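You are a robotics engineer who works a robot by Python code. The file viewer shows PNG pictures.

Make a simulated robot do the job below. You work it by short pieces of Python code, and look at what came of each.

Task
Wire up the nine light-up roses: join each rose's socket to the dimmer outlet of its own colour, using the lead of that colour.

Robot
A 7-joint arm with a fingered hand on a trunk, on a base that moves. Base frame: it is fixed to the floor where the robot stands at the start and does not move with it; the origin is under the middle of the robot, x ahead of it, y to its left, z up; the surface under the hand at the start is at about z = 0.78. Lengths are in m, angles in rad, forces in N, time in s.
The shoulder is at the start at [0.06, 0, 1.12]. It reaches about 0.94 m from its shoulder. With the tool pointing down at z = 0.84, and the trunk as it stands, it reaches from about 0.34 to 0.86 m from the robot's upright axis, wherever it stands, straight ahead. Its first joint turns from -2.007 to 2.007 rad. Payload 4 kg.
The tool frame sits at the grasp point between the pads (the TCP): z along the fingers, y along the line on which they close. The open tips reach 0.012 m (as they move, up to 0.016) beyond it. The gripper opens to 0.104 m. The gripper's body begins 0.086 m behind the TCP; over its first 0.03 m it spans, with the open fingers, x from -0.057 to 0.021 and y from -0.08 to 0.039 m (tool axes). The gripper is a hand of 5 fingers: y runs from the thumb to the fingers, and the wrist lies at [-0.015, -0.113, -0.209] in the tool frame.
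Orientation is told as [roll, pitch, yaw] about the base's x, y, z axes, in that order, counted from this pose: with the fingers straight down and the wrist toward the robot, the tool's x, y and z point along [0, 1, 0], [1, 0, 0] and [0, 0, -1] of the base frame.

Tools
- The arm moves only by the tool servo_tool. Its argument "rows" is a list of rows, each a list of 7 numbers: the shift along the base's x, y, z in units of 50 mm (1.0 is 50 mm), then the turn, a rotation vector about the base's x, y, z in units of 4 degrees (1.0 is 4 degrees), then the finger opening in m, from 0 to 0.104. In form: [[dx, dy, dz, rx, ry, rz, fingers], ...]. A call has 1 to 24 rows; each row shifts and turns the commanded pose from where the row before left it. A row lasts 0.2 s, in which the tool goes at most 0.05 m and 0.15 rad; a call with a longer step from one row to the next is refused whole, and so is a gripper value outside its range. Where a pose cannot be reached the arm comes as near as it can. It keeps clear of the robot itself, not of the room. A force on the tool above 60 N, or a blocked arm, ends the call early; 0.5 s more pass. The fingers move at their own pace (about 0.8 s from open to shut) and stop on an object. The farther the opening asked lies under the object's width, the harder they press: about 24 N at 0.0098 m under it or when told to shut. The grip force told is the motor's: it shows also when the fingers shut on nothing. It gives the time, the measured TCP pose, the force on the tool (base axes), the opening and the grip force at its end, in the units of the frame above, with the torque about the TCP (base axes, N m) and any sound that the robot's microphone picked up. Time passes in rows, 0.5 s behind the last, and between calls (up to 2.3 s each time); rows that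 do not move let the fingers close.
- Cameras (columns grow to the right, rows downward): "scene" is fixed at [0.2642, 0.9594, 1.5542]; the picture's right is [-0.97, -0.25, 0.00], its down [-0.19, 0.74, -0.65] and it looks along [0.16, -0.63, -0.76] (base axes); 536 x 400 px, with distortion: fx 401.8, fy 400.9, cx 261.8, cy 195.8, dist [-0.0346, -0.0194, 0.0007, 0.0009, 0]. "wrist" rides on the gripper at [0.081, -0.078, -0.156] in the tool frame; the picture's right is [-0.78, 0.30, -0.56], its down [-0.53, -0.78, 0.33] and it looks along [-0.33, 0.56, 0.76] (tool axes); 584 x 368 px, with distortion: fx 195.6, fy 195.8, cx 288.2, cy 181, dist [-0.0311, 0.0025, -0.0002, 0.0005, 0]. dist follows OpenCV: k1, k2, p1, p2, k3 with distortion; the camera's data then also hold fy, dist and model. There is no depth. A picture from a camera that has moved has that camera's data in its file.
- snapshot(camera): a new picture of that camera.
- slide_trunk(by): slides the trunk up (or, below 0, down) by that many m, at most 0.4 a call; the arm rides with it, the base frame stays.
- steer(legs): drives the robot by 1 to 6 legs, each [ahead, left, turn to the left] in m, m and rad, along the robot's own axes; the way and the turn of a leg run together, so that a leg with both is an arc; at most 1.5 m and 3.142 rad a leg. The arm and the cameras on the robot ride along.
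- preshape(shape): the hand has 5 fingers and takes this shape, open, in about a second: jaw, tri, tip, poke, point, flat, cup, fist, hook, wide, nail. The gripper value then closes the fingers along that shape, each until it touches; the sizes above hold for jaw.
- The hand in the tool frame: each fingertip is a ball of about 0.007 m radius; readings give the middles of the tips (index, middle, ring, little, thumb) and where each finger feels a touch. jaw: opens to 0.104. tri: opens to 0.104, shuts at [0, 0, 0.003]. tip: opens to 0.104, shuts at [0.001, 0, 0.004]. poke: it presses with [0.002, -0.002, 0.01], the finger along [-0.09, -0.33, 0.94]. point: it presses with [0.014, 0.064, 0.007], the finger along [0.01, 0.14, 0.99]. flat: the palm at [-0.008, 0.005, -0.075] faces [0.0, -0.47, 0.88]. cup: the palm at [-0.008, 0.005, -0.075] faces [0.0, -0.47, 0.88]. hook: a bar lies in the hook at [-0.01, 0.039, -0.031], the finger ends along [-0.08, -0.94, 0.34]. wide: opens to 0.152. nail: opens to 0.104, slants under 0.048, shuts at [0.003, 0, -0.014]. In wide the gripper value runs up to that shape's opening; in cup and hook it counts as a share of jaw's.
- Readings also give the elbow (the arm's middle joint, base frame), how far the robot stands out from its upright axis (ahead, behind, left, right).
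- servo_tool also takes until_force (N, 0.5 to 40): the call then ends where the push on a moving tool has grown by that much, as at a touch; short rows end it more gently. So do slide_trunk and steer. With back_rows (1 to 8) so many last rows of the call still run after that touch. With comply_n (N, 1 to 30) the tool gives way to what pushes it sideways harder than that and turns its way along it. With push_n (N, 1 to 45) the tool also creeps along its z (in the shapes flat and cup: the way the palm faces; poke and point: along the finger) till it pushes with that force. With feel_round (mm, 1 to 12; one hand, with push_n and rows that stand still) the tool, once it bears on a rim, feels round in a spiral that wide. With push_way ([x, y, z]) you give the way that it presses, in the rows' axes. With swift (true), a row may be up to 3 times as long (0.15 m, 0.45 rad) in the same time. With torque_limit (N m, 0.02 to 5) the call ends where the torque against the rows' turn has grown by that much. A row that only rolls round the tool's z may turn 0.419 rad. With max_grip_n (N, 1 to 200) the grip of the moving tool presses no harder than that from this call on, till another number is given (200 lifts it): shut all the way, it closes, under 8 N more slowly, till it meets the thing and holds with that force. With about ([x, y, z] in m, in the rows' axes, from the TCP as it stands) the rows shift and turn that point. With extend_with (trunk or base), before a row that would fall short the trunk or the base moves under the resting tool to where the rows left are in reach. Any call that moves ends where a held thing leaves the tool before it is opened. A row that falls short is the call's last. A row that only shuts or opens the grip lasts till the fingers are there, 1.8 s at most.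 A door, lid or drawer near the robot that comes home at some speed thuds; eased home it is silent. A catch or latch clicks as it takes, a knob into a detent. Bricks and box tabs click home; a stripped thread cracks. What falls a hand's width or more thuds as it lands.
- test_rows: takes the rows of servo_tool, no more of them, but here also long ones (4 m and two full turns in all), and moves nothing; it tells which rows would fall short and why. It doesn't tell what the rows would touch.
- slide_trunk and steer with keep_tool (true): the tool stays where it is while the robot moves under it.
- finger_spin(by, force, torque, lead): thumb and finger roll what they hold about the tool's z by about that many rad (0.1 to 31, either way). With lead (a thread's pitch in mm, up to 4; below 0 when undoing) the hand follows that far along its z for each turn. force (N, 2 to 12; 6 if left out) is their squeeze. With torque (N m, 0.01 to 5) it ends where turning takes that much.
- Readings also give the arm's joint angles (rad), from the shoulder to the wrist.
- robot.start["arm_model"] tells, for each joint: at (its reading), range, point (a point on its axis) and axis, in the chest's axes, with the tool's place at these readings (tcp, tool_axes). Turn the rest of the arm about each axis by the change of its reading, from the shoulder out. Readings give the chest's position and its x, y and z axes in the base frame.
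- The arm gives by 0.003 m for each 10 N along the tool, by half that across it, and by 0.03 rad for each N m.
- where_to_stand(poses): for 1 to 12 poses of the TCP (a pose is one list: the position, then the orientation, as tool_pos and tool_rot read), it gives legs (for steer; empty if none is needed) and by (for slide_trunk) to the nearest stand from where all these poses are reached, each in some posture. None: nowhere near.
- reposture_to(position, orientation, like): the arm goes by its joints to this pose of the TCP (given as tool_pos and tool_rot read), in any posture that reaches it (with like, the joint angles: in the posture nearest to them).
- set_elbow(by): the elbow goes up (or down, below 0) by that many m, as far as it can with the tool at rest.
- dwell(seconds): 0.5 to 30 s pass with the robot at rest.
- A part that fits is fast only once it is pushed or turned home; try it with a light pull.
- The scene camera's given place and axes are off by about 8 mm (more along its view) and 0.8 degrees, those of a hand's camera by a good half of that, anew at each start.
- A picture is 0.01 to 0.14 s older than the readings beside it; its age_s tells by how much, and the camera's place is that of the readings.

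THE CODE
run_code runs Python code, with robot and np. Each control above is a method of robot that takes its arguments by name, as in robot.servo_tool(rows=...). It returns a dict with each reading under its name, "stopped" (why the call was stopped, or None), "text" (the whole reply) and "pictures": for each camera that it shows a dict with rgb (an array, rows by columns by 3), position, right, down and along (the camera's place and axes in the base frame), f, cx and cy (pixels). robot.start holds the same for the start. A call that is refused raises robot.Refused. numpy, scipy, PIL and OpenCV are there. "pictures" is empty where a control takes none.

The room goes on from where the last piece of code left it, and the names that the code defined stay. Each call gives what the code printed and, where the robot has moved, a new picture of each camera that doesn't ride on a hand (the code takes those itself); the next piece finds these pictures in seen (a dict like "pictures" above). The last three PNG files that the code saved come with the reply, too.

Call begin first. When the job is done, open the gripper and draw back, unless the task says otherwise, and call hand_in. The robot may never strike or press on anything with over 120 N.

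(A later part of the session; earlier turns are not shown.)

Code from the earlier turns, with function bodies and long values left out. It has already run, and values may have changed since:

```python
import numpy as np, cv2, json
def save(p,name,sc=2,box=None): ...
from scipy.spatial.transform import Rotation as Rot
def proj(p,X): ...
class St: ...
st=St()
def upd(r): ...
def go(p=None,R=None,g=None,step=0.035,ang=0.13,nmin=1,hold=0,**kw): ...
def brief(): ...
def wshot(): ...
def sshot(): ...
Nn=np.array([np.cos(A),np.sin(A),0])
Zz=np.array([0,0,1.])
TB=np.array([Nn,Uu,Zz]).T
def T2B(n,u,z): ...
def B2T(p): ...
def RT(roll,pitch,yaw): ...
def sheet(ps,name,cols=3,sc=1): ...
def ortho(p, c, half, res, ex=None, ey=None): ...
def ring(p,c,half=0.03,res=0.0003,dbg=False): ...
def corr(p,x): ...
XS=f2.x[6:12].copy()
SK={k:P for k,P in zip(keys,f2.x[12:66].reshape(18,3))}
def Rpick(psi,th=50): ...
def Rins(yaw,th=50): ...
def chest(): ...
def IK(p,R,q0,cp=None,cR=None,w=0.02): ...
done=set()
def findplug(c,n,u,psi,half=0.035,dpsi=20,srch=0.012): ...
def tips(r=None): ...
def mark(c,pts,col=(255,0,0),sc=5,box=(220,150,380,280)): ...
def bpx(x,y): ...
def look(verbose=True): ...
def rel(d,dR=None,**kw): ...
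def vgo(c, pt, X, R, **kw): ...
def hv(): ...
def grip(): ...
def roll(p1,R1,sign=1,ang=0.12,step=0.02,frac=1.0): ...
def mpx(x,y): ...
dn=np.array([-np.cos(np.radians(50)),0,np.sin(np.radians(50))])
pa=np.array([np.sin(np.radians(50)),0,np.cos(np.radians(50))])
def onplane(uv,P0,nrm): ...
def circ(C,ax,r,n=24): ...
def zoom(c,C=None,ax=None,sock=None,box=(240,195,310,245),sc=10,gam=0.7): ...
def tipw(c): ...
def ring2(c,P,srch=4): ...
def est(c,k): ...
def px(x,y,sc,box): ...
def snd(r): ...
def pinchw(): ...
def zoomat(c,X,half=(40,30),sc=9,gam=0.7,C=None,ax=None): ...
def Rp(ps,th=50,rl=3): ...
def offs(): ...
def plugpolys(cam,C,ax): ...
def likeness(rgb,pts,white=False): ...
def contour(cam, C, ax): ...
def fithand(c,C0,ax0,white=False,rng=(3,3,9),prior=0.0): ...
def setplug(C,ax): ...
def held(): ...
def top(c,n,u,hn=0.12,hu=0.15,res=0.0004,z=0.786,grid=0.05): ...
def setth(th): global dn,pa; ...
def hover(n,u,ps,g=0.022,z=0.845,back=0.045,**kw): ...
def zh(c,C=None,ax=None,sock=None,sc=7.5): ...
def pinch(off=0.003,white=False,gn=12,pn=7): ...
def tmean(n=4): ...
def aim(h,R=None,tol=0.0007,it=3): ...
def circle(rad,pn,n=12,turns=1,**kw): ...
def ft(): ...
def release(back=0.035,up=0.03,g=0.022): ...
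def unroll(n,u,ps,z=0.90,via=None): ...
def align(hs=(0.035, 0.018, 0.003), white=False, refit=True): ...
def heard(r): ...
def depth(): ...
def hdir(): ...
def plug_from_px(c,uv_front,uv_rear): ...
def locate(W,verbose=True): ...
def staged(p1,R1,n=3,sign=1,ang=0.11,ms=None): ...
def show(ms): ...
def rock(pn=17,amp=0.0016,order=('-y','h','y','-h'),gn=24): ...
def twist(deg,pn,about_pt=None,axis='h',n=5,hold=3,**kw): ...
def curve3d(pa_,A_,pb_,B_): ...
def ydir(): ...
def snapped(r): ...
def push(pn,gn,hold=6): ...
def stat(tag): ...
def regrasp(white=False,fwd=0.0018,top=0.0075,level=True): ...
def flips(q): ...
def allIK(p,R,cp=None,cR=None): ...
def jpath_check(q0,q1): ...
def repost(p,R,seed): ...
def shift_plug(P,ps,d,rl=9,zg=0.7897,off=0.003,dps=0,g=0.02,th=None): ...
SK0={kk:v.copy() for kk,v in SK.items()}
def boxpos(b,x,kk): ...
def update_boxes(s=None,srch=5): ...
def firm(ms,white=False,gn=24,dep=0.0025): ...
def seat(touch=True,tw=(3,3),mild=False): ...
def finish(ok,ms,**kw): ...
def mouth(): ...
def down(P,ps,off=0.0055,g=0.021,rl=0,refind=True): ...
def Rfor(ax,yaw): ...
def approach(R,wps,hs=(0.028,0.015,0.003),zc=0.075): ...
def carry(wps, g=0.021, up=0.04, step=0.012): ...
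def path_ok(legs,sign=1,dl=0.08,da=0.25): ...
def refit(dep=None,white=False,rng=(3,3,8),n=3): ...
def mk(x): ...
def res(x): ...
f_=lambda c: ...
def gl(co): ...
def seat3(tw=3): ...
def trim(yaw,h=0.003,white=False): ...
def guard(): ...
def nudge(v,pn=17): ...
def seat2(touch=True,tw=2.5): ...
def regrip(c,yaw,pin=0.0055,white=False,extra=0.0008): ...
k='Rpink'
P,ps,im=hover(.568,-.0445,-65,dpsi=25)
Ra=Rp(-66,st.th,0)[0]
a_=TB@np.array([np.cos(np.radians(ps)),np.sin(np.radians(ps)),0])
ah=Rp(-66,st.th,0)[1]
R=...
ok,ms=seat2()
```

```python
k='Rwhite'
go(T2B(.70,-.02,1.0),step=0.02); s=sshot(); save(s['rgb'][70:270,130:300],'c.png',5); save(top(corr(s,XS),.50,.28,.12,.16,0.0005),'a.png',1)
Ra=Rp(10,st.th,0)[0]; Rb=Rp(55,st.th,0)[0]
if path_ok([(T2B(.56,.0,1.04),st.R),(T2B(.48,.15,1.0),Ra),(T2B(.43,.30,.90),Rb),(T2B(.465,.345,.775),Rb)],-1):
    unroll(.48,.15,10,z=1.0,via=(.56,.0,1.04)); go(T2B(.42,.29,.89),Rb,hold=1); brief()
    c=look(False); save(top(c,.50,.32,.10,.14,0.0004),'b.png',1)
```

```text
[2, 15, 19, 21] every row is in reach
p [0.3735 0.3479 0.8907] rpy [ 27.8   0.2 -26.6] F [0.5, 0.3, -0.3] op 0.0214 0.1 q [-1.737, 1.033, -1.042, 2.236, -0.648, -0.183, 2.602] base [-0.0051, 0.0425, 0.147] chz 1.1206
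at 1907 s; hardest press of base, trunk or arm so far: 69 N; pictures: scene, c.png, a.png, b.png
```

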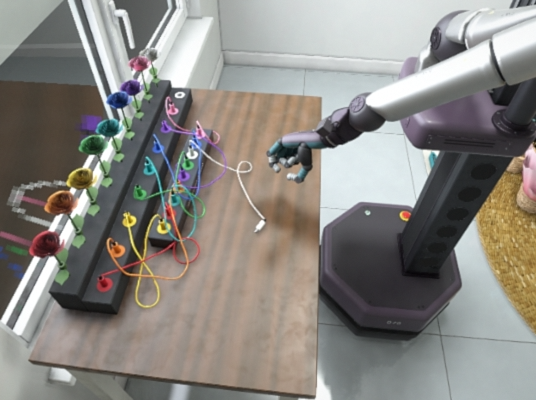

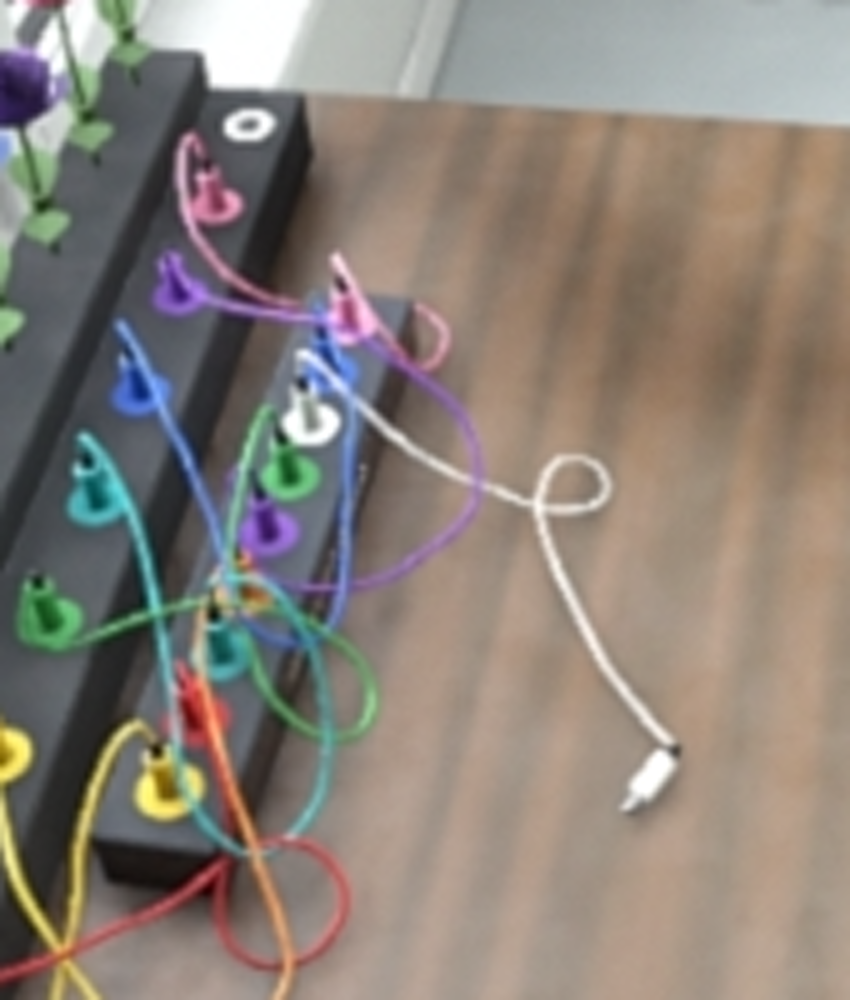

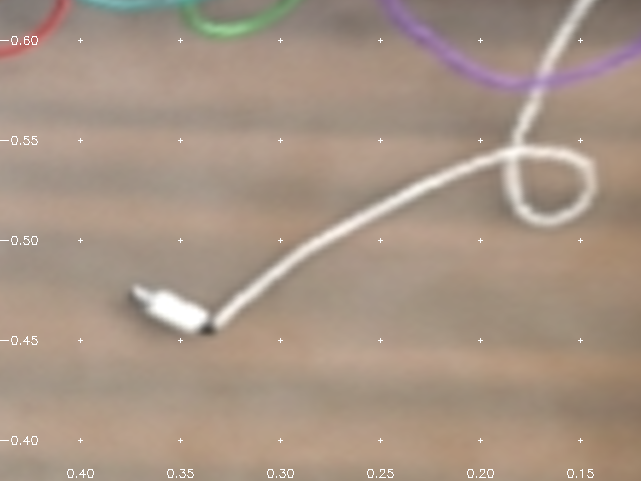

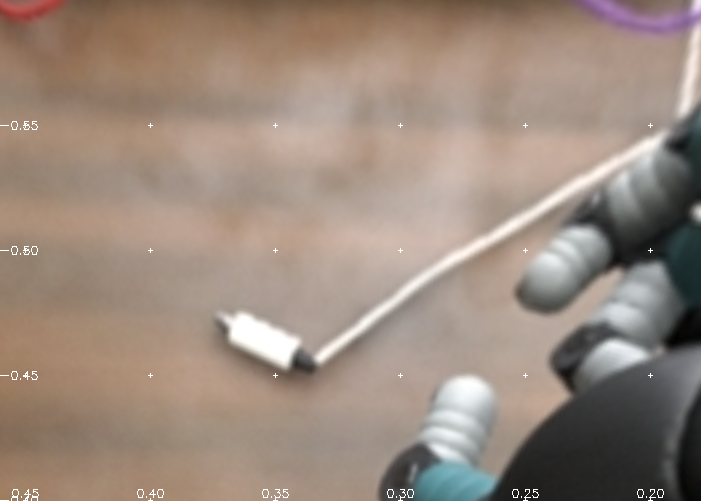

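```python
P,ps,im=hover(.4645,.355,62); down(P,ps,refind=False); guard(); ms=pinch(0.0055,white=True); firm(ms,white=True); sheet(ms,'a.png',4,0.75)
R=Rfor(st.ax,104); Ra=Rp(25,st.th,0)[0]; Rb=Rp(-5,st.th,0)[0]
ok=held() and path_ok([(T2B(.52,.26,.93),Ra),(T2B(.55,.10,.95),Rb),(T2B(.57,-.02,.96),R),(T2B(.73,-.07,.94),R),(SK[k]-R@st.tip-[0,0,.015],R)],1)
if ok:
    go(T2B(.52,.26,.93),Ra,step=0.02); go(T2B(.55,.10,.95),Rb,step=0.02); brief(); print(staged(T2B(.57,-.02,.96),R,sign=1)); brief(); print(offs(),ft()); c=look(False)
    s=sshot(); save(s['rgb'][40:240,130:300],'b.png',4.5); save(zh(c,st.C,st.ax,sc=10),'c.png',1)
```

```text
plug [0.4652 0.356  0.786 ] 64.0 2804
STOPPED: stopped in row 6: the force on the tool changed by as much as was asked; the commanded pose now lies on the row's line, as far along as the tool got
down [-2.6 -5.1  2.3] [None, None, None, None, [-0.0016, -0.0205, -0.0072]]
op 0.0065 ff 12.0 tips [0.005, 0.0087, -0.0145] [0.0028, -0.0134, -0.0162] touch [[0.0057, 0.0052, -0.012], None, None, None, [0.0042, -0.0087, -0.0125]] F [0.18, -0.42, 5.71] t 1918.9
z 0.7886
fit [-0.19 -0.77 -0.92] 0.74 C [ 6.5 -1.8 -9.7] ax [ 0.883 -0.016  0.469]
op 0.0067 ff 5.7 tips [0.0044, 0.0092, -0.0134] [0.0031, -0.0129, -0.0149] touch [[0.0028, 0.0051, -0.0128], None, None, None, [0.0022, -0.0071, -0.0147]] F [-0.7, -0.1, 0.1] t 1920.3
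[1.3 0.6]
fit [-0.4  -0.43 -1.32] 0.72 C [ 6.1 -2.2 -9.9] ax [ 0.882 -0.039  0.469]
op 0.0056 ff 10.9 tips [0.0049, 0.0084, -0.0129] [0.0028, -0.0112, -0.0151] touch [[0.0051, 0.0047, -0.0118], None, None, None, [0.0051, -0.007, -0.0106]] F [0.3, 0.05, -0.01] t 1921.5
fit [0.61 0.37 0.12] 0.7 C [ 6.7 -1.9 -9.7] ax [ 0.882 -0.037  0.469]
[0.9 2.9]
[3, 6, 18, 21, 23] every row is in reach
p [0.529  0.1768 0.9486] rpy [ 28.1   0.1 -86.6] F [0.8, -0.4, 0.6] op 0.0056 10.6 q [-1.093, 0.859, -0.874, 1.834, -0.276, 0.651, 2.482] base [-0.0051, 0.0425, 0.147] chz 1.1236
0.0056 10.8 [0.8 2.9] | 0.0056 10.7 [2.1 3.1] | 0.005 10.7 [1.4 2. ] | 
True
p [0.5667 0.0624 0.9592] rpy [-64.2  -2.1 112.2] F [-0.9, -0.8, 0.1] op 0.005 10.7 q [0.379, 0.812, -0.206, 1.84, 1.564, 1.367, 2.405] base [-0.0051, 0.0425, 0.147] chz 1.1219
[1.4 2. ] F(nuz) [-1.  -0.7  0.1] T [-0.01 -0.01  0.  ]
at 1934 s; hardest press of base, trunk or arm so far: 69 N; pictures: scene, a.png, b.png, c.png
```

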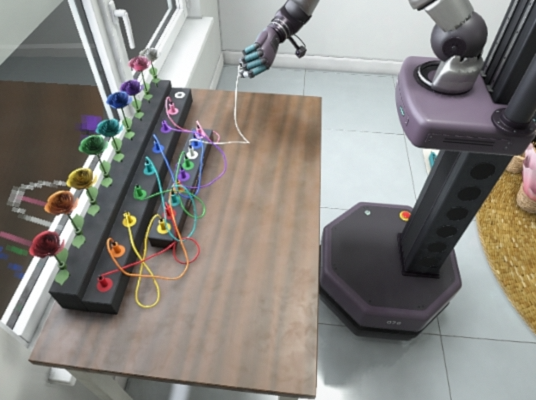

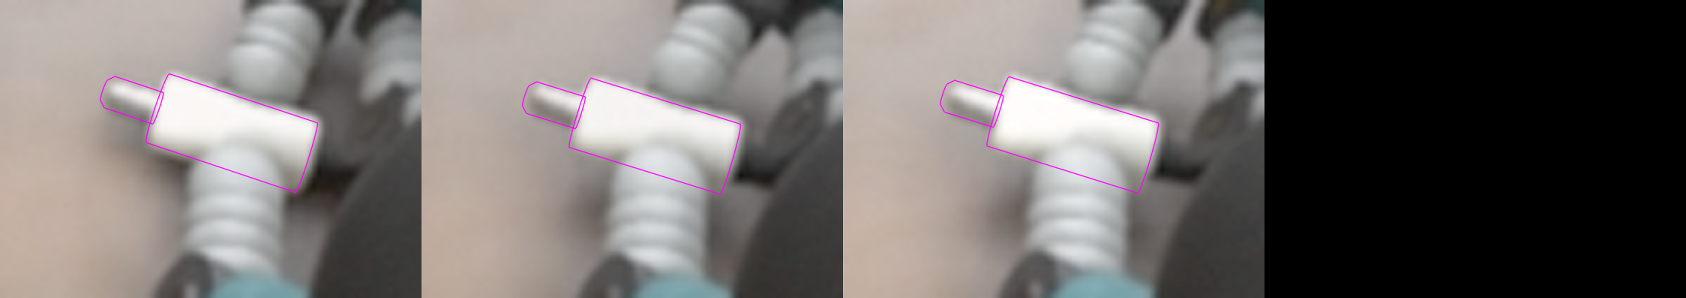

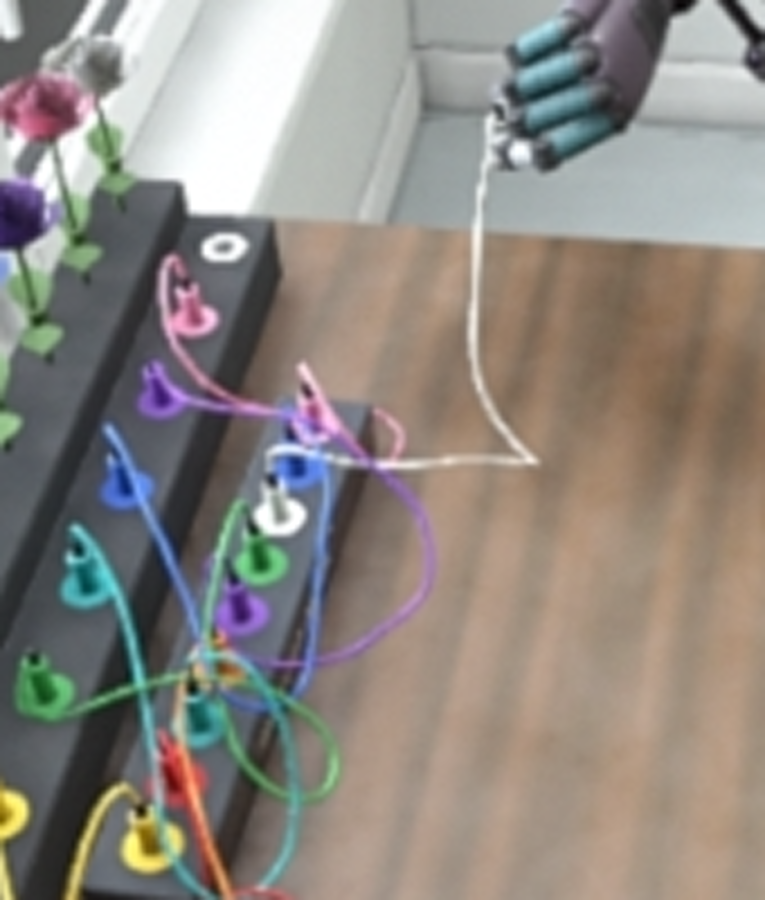

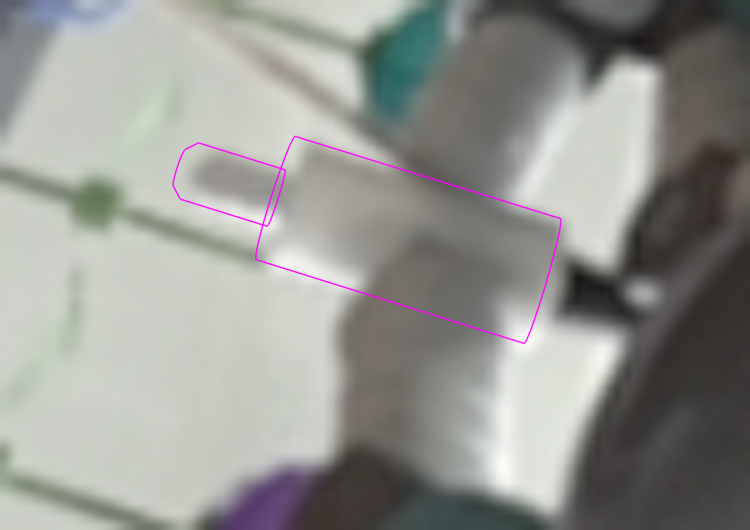

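```python
setplug(st.C+np.array([0,-0.0008,0])-0.0007*st.ax+0.0003*dn,st.ax); R=Rfor(st.ax,104)
ok=approach(R,[(.66,-.07,.95)]); c=st.c; save(zh(c,st.C,st.ax,k,sc=10),'a.png',1); save(zh(c,sc=10),'b.png',1); print(offs(),st.r['opening'])
```

```text
F(nuz) [ 0.6 -0.2  0.1] T [ 0.03 -0.01 -0.01]
p [0.7684 0.0397 0.8946] rpy [-64.6  -2.1 112.1] F [0.2, -0.2, 0.9] op 0.005 10.3 q [0.367, 1.314, -0.183, 0.925, 1.574, 1.319, 2.838] base [-0.0051, 0.0425, 0.147] chz 1.1177
est [-3.9 -0.3 42.6] filt [-3.9 -0.3 42.6] rings 1 ax [2.5 0.6]
est [ 2.1  1.9 28.1] filt [ 1.   1.  28.1] rings 1 ax [2.5 0.5]
est [ 2.5  1.7 16.1] filt [ 0.9  0.5 15.7] rings 1 ax [2.5 0.5]
est [2.1 0.7 1.5] filt [ 0.8 -0.1  1.9] rings 1 ax [2.6 0.6]
F(nuz) [0.8 0.7 0.3] T [-0.01  0.02  0.01] cam [ 0.6133 -0.1876  0.8453]
[1.4 1.9] 0.005
at 1943 s; hardest press of base, trunk or arm so far: 69 N; pictures: scene, a.png, b.png
```

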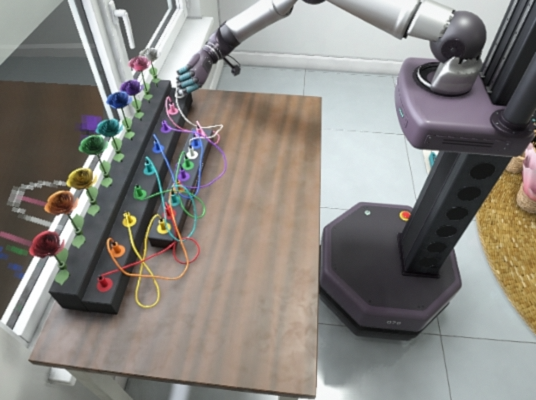

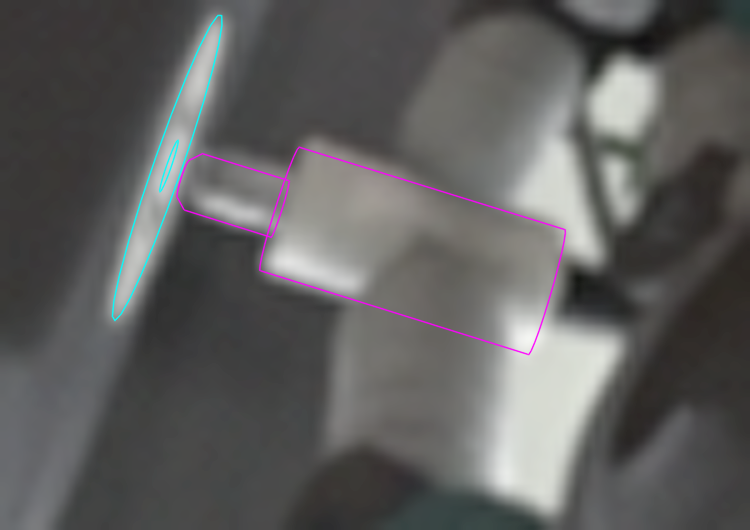

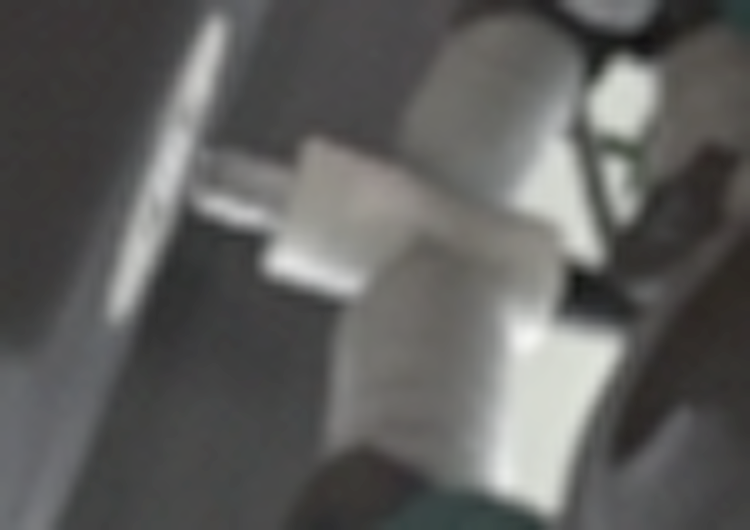

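```python
rel(0.0004*hdir()); ok,ms=seat2(); finish(ok,ms,up=0.05,back=0.025)
```

```text
STOPPED: stopped in row 9: the force on the tool changed by as much as was asked; the commanded pose now lies on the row's line, as far along as the tool got
touch d -2.5 Fh -0.2 Fy -0.7 Fz 0.7 [2.2 2.9] eh -0.8 0.0046 10.7 []
4 -5.0 F(nuz) [ 0.5 -0.2  2.9] T [-0.01  0.04  0.02] 0.0035 22.3 []
8 -7.4 F(nuz) [ 0.2 -1.   6. ] T [-0.02  0.06  0.01] 0.0034 22.3 []
13 -12.4 F(nuz) [-0.3 -0.9  9.6] T [-0.05  0.12  0.  ] 0.0037 22.1 ['heard: snap']
16 -12.8 F(nuz) [-2.   0.3 15.7] T [-0.03  0.17  0.02] 0.0036 23.8 []
end d -12.8 Fh 1.9 Fy 0.8 Fz 15.7 [2.7 2.3] eh -0.3 0.0036 23.8 []
SNAP
rel F(nuz) [-0.4  0.1  0.6] T [ 0.03 -0.03  0.  ] None
F(nuz) [-0.5 -0.4  0.1] T [-0.   -0.01  0.  ]
at 1961 s; hardest press of base, trunk or arm so far: 69 N; pictures: scene, a.png
```

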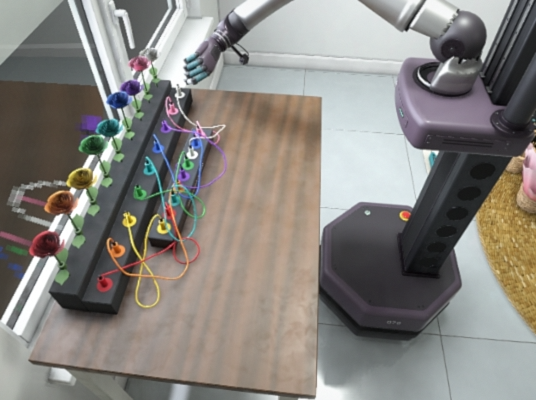

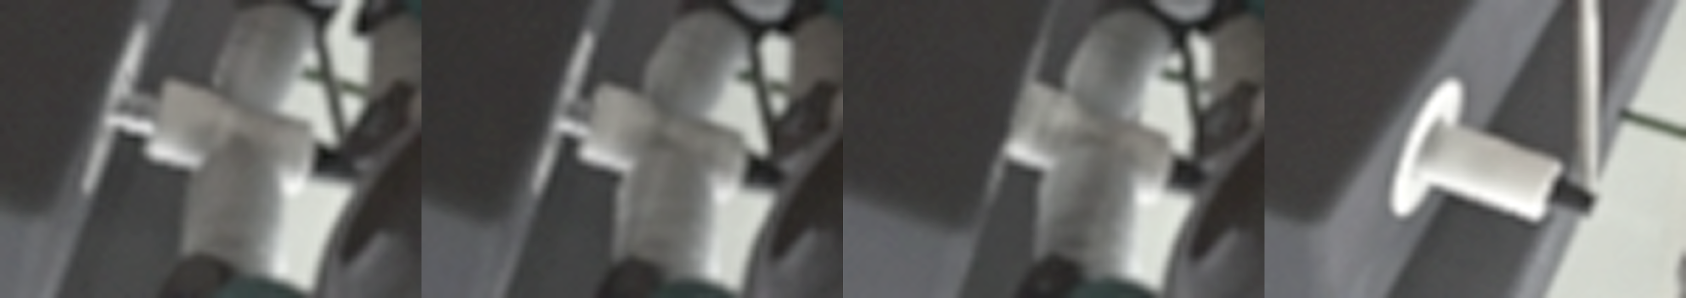

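```python
go(T2B(.68,-.08,.97),step=0.02)
Rv=Rfor(pa,104); h_=TB@np.array([-np.sin(np.radians(104)),np.cos(np.radians(104)),0]); Rv=Rot.from_rotvec(np.cross(h_,-Zz)*np.radians(14)).as_matrix()@Rv
us=[-.06,.03,.12,.21,.30,.39,.48,.55]
assert path_ok([(T2B(.66,u_,.965),Rv) for u_ in us])
views=[]
for u_ in us:
    r=go(T2B(.66,u_,.965),Rv,step=0.03,hold=1); c=look(False); c['rgb']=np.mean([wshot()['rgb'].astype(float) for i in range(2)],0).astype(np.uint8); views.append(c)
    if r.get('stopped'): break
print(B2T(c['position']),ft(),st.r['joint angles'])
def crop(kk):
    best=None
    for c in views:
        X=SK[kk]+[0,0,.012]; uv=proj(c,X)[0]; v=X-c['position']; d=np.linalg.norm(v)
        if not(35<uv[0]<545 and 35<uv[1]<335) or v@c['along']<0: continue
        if best is None or d<best[0]: best=(d,c,uv)
    d,c,uv=best; w=int(0.030/ (v_:=((SK[kk]-c['position'])@c['along']))*196); w=min(w,34)
    im=cv2.getRectSubPix(c['rgb'],(2*w,2*w),tuple(map(float,uv))); im=cv2.resize(np.rot90(im),(300,300),interpolation=cv2.INTER_CUBIC); im=(255*(im/255.)**0.7).astype(np.uint8).copy(); cv2.putText(im,kk,(4,16),0,0.55,(255,255,255),1); return im
sheet([crop('R'+x) for x in 'red orange yellow green teal blue purple pink white'.split()],'a.png',5,1)
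sheet([crop('D'+x) for x in 'yellow red teal orange purple green white blue pink'.split()],'b.png',5,1)
```

```text
[1, 3, 5, 7, 9, 11, 13, 14] every row is in reach
[0.5166 0.4286 0.9155] F(nuz) [ 0.7 -0.  -0.6] T [ 0.   -0.05 -0.03] [-0.511, 1.129, 0.274, 1.271, 2.752, 0.623, 1.719]
at 1973 s; hardest press of base, trunk or arm so far: 69 N; pictures: scene, a.png, b.png
```

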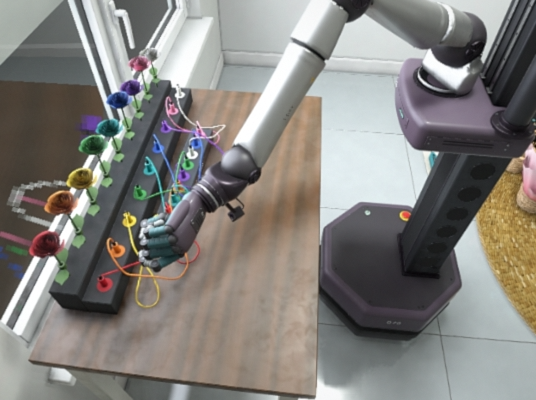

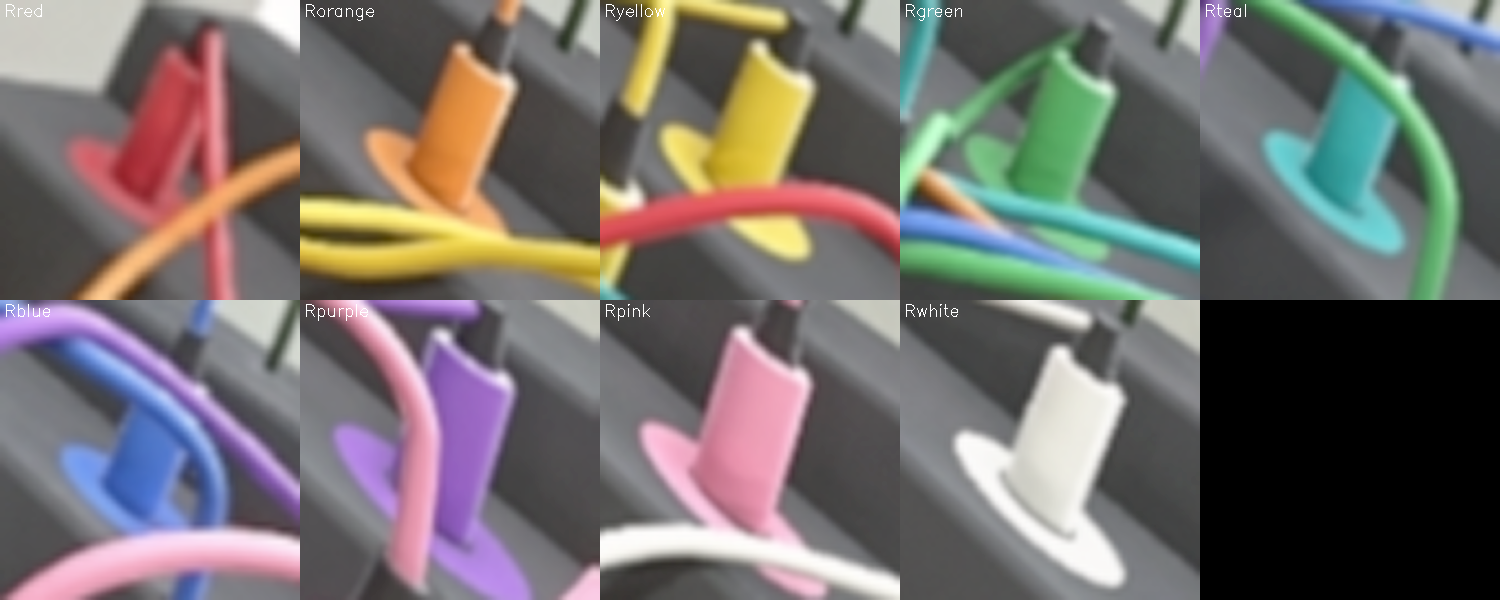

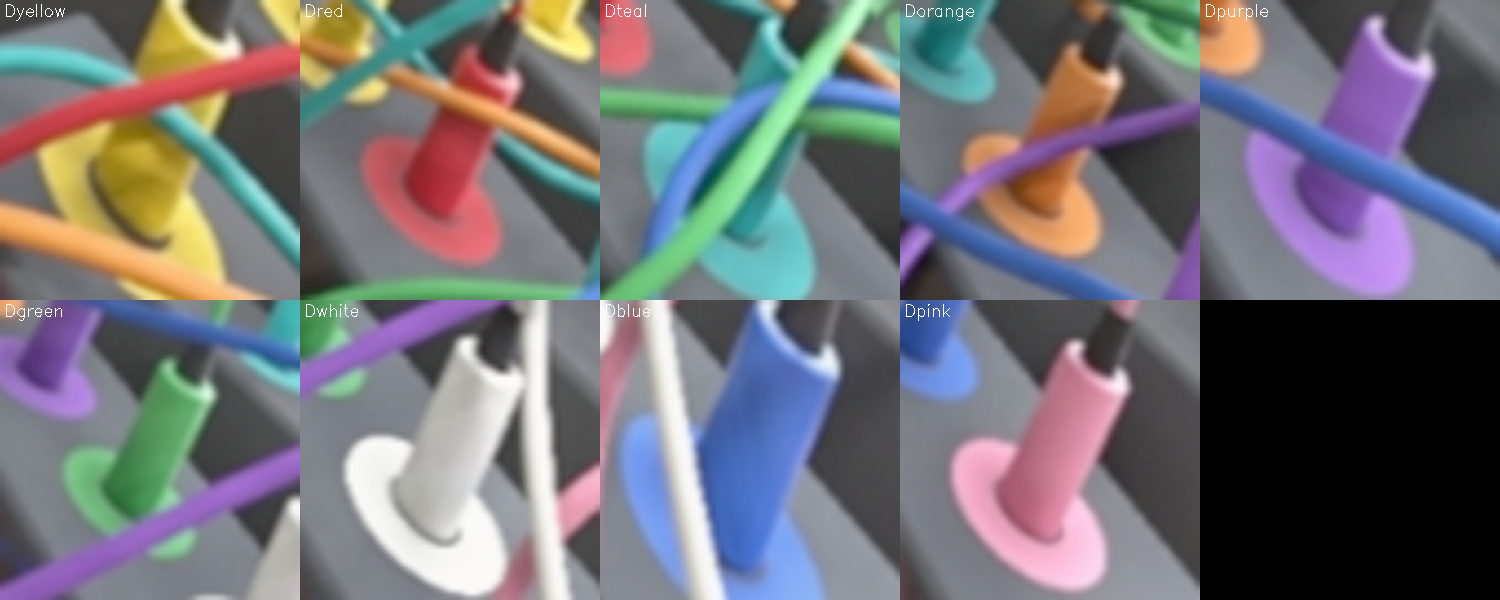

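```python
def ov(c,kk,w=30):
    X=SK[kk]+[0,0,.014]; uv=proj(c,X)[0]; box=(int(uv[0])-w,int(uv[1])-w,int(uv[0])+w,int(uv[1])+w)
    if box[0]<0 or box[1]<0 or box[2]>584 or box[3]>368: return None
    sc=7; im=cv2.resize(np.ascontiguousarray(c['rgb'][box[1]:box[3],box[0]:box[2]]),None,fx=sc,fy=sc,interpolation=cv2.INTER_CUBIC); im=(255*(im/255.)**0.7).astype(np.uint8)
    T=lambda q:(((q-np.array(box[:2])+.5)*sc-.5)*16).round().astype(np.int32)
    for z_,r_ in ((0,0.0148),(0,0.006),(0.026,0.006)): cv2.polylines(im,[T(proj(c,circ(SK[kk]+[0,0,z_],Zz,r_)))],True,(0,0,0),1,cv2.LINE_AA,4)
    cv2.putText(im,kk,(4,16),0,0.55,(255,255,255),1); return im
ims=[ov(views[i],kk) for i,kk in [(4,'Dyellow'),(5,'Dyellow'),(6,'Dyellow'),(7,'Dyellow'),(4,'Dred'),(5,'Dred'),(6,'Dred'),(2,'Dpink')]]
sheet([x for x in ims if x is not None],'a.png',4,1)
```

```text
at 1973 s; hardest press of base, trunk or arm so far: 69 N; pictures: a.png
```

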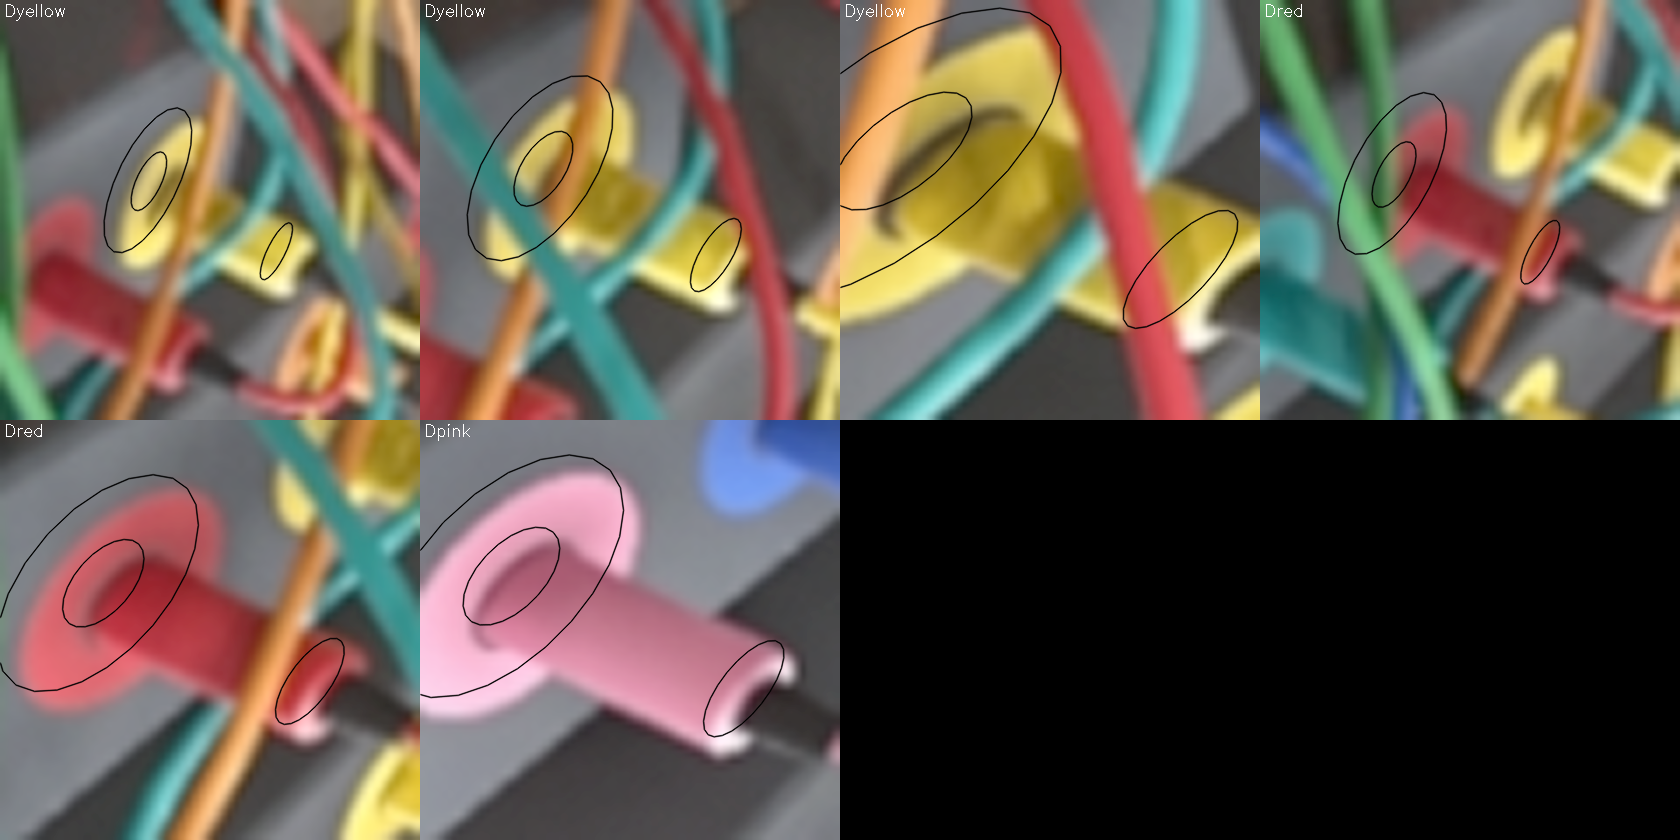

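```python
go(T2B(.52,.45,1.05),step=0.03); go(T2B(.42,.20,1.12),step=0.035,g=0.09,hold=2); brief(); print(st.r['touch'],ft())
s=sshot(); s0=robot.start['pictures']['scene']; A_=np.mean([sshot()['rgb'].astype(float) for i in range(3)],0).astype(np.uint8)
save(A_,'a.png',4,(20,40,260,330))
sheet([cv2.resize(x[40:330,20:260],None,fx=3,fy=3,interpolation=cv2.INTER_CUBIC) for x in (s0['rgb'],A_)],'b.png',2,1)
for kk in ('Dyellow','Dpink','Rred','Rwhite'): print(kk,(B2T(SK[kk]-SK0[kk])*1000).round(1))
```

```text
p [0.3838 0.2582 1.1182] rpy [-78.5   0.1 112.5] F [-0.61, -0.71, -0.1] op 0.0907 0.1 q [-0.752, -0.016, -0.749, 2.573, 2.068, 1.077, 2.196] base [-0.0051, 0.0425, 0.147] chz 1.1173
Traceback (most recent call last):
  File "code207", line 1, in <module>
    go(T2B(.52,.45,1.05),step=0.03); go(T2B(.42,.20,1.12),step=0.035,g=0.09,hold=2); brief(); print(st.r['touch'],ft())
                                                                                                    ~~~~^^^^^^^^^
KeyError: 'touch'
at 1977 s; hardest press of base, trunk or arm so far: 69 N; pictures: scene
```

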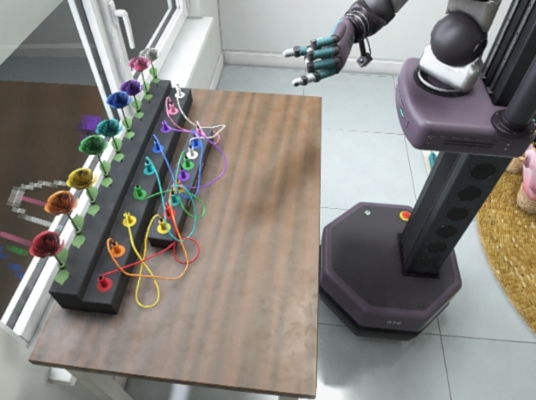

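```python
s0=robot.start['pictures']['scene']; A_=np.mean([sshot()['rgb'].astype(float) for i in range(3)],0).astype(np.uint8)
sheet([cv2.resize(np.ascontiguousarray(x[40:330,20:260]),None,fx=3.4,fy=3.4,interpolation=cv2.INTER_CUBIC) for x in (s0['rgb'],A_)],'b.png',2,1)
for kk in ('Dyellow','Dpink','Rred','Rwhite'): print(kk,(B2T(SK[kk]-SK0[kk])*1000).round(1))
print(sorted(done),len(done))
```

```text
Dyellow [11.6 -0.2  0. ]
Dpink [-2.8  0.2  0. ]
Rred [-0. -0.  0.]
Rwhite [-0.1 -0.   0. ]
['Dblue', 'Dgreen', 'Dorange', 'Dpink', 'Dpurple', 'Dred', 'Dteal', 'Dwhite', 'Dyellow', 'Rblue', 'Rgreen', 'Rorange', 'Rpink', 'Rpurple', 'Rred', 'Rteal', 'Rwhite', 'Ryellow'] 18
at 1977 s; hardest press of base, trunk or arm so far: 69 N; pictures: b.png
```

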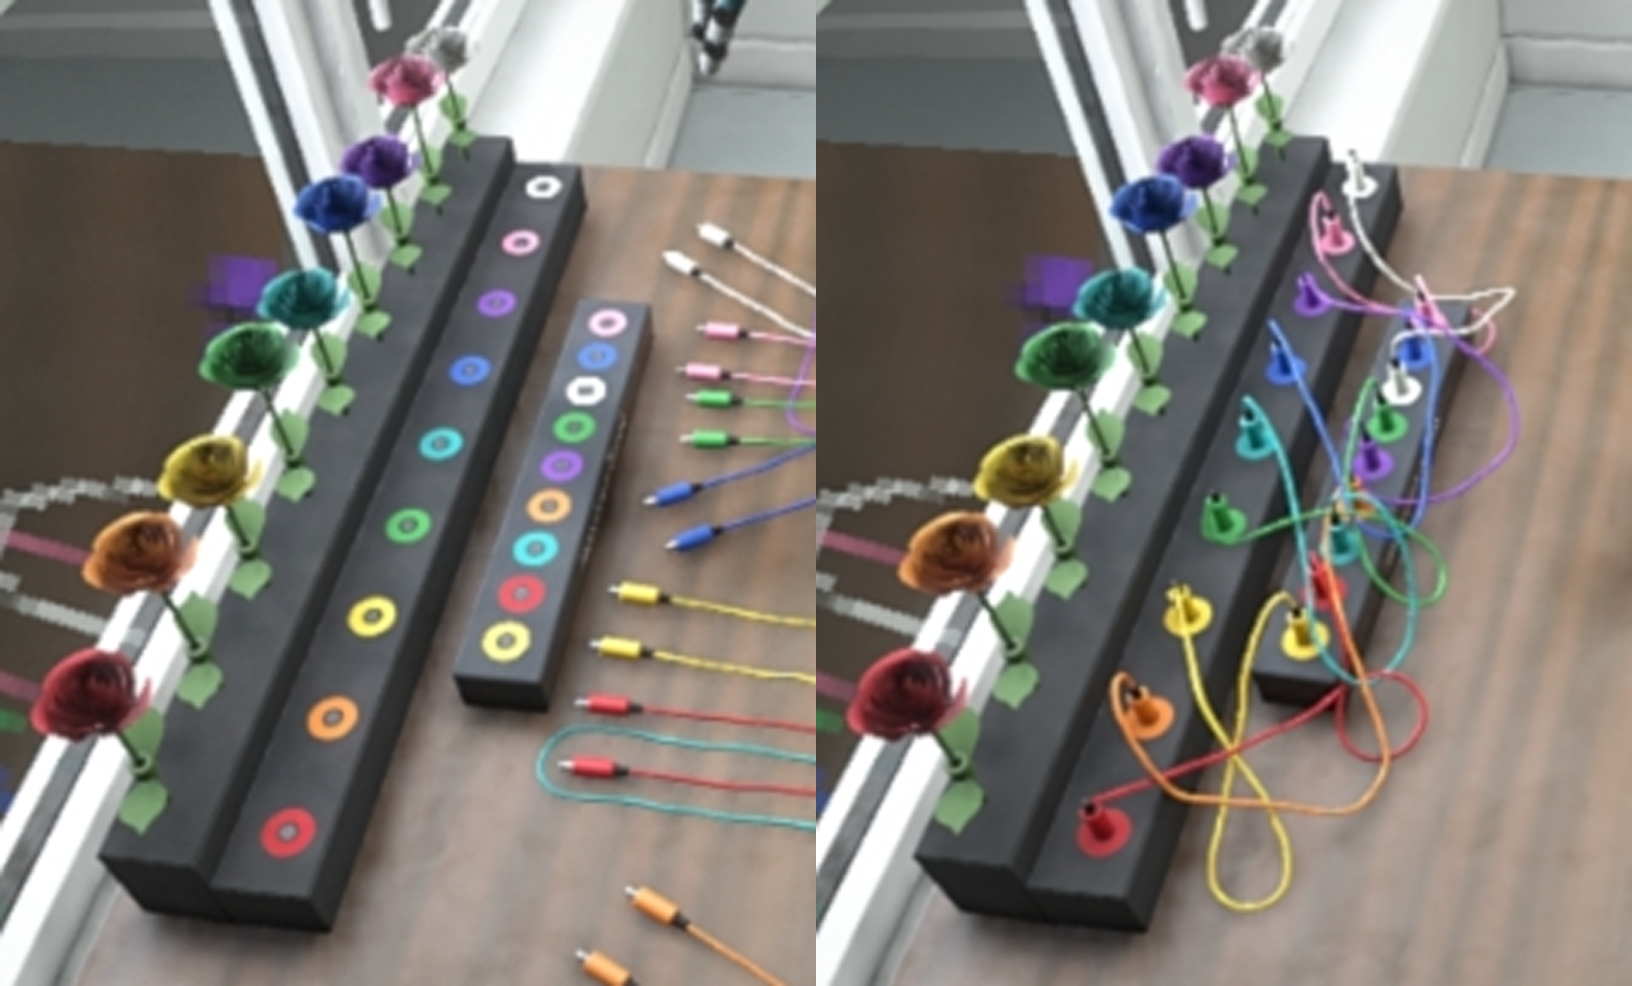

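Request:
hand_in()

```text
Handed in.
```

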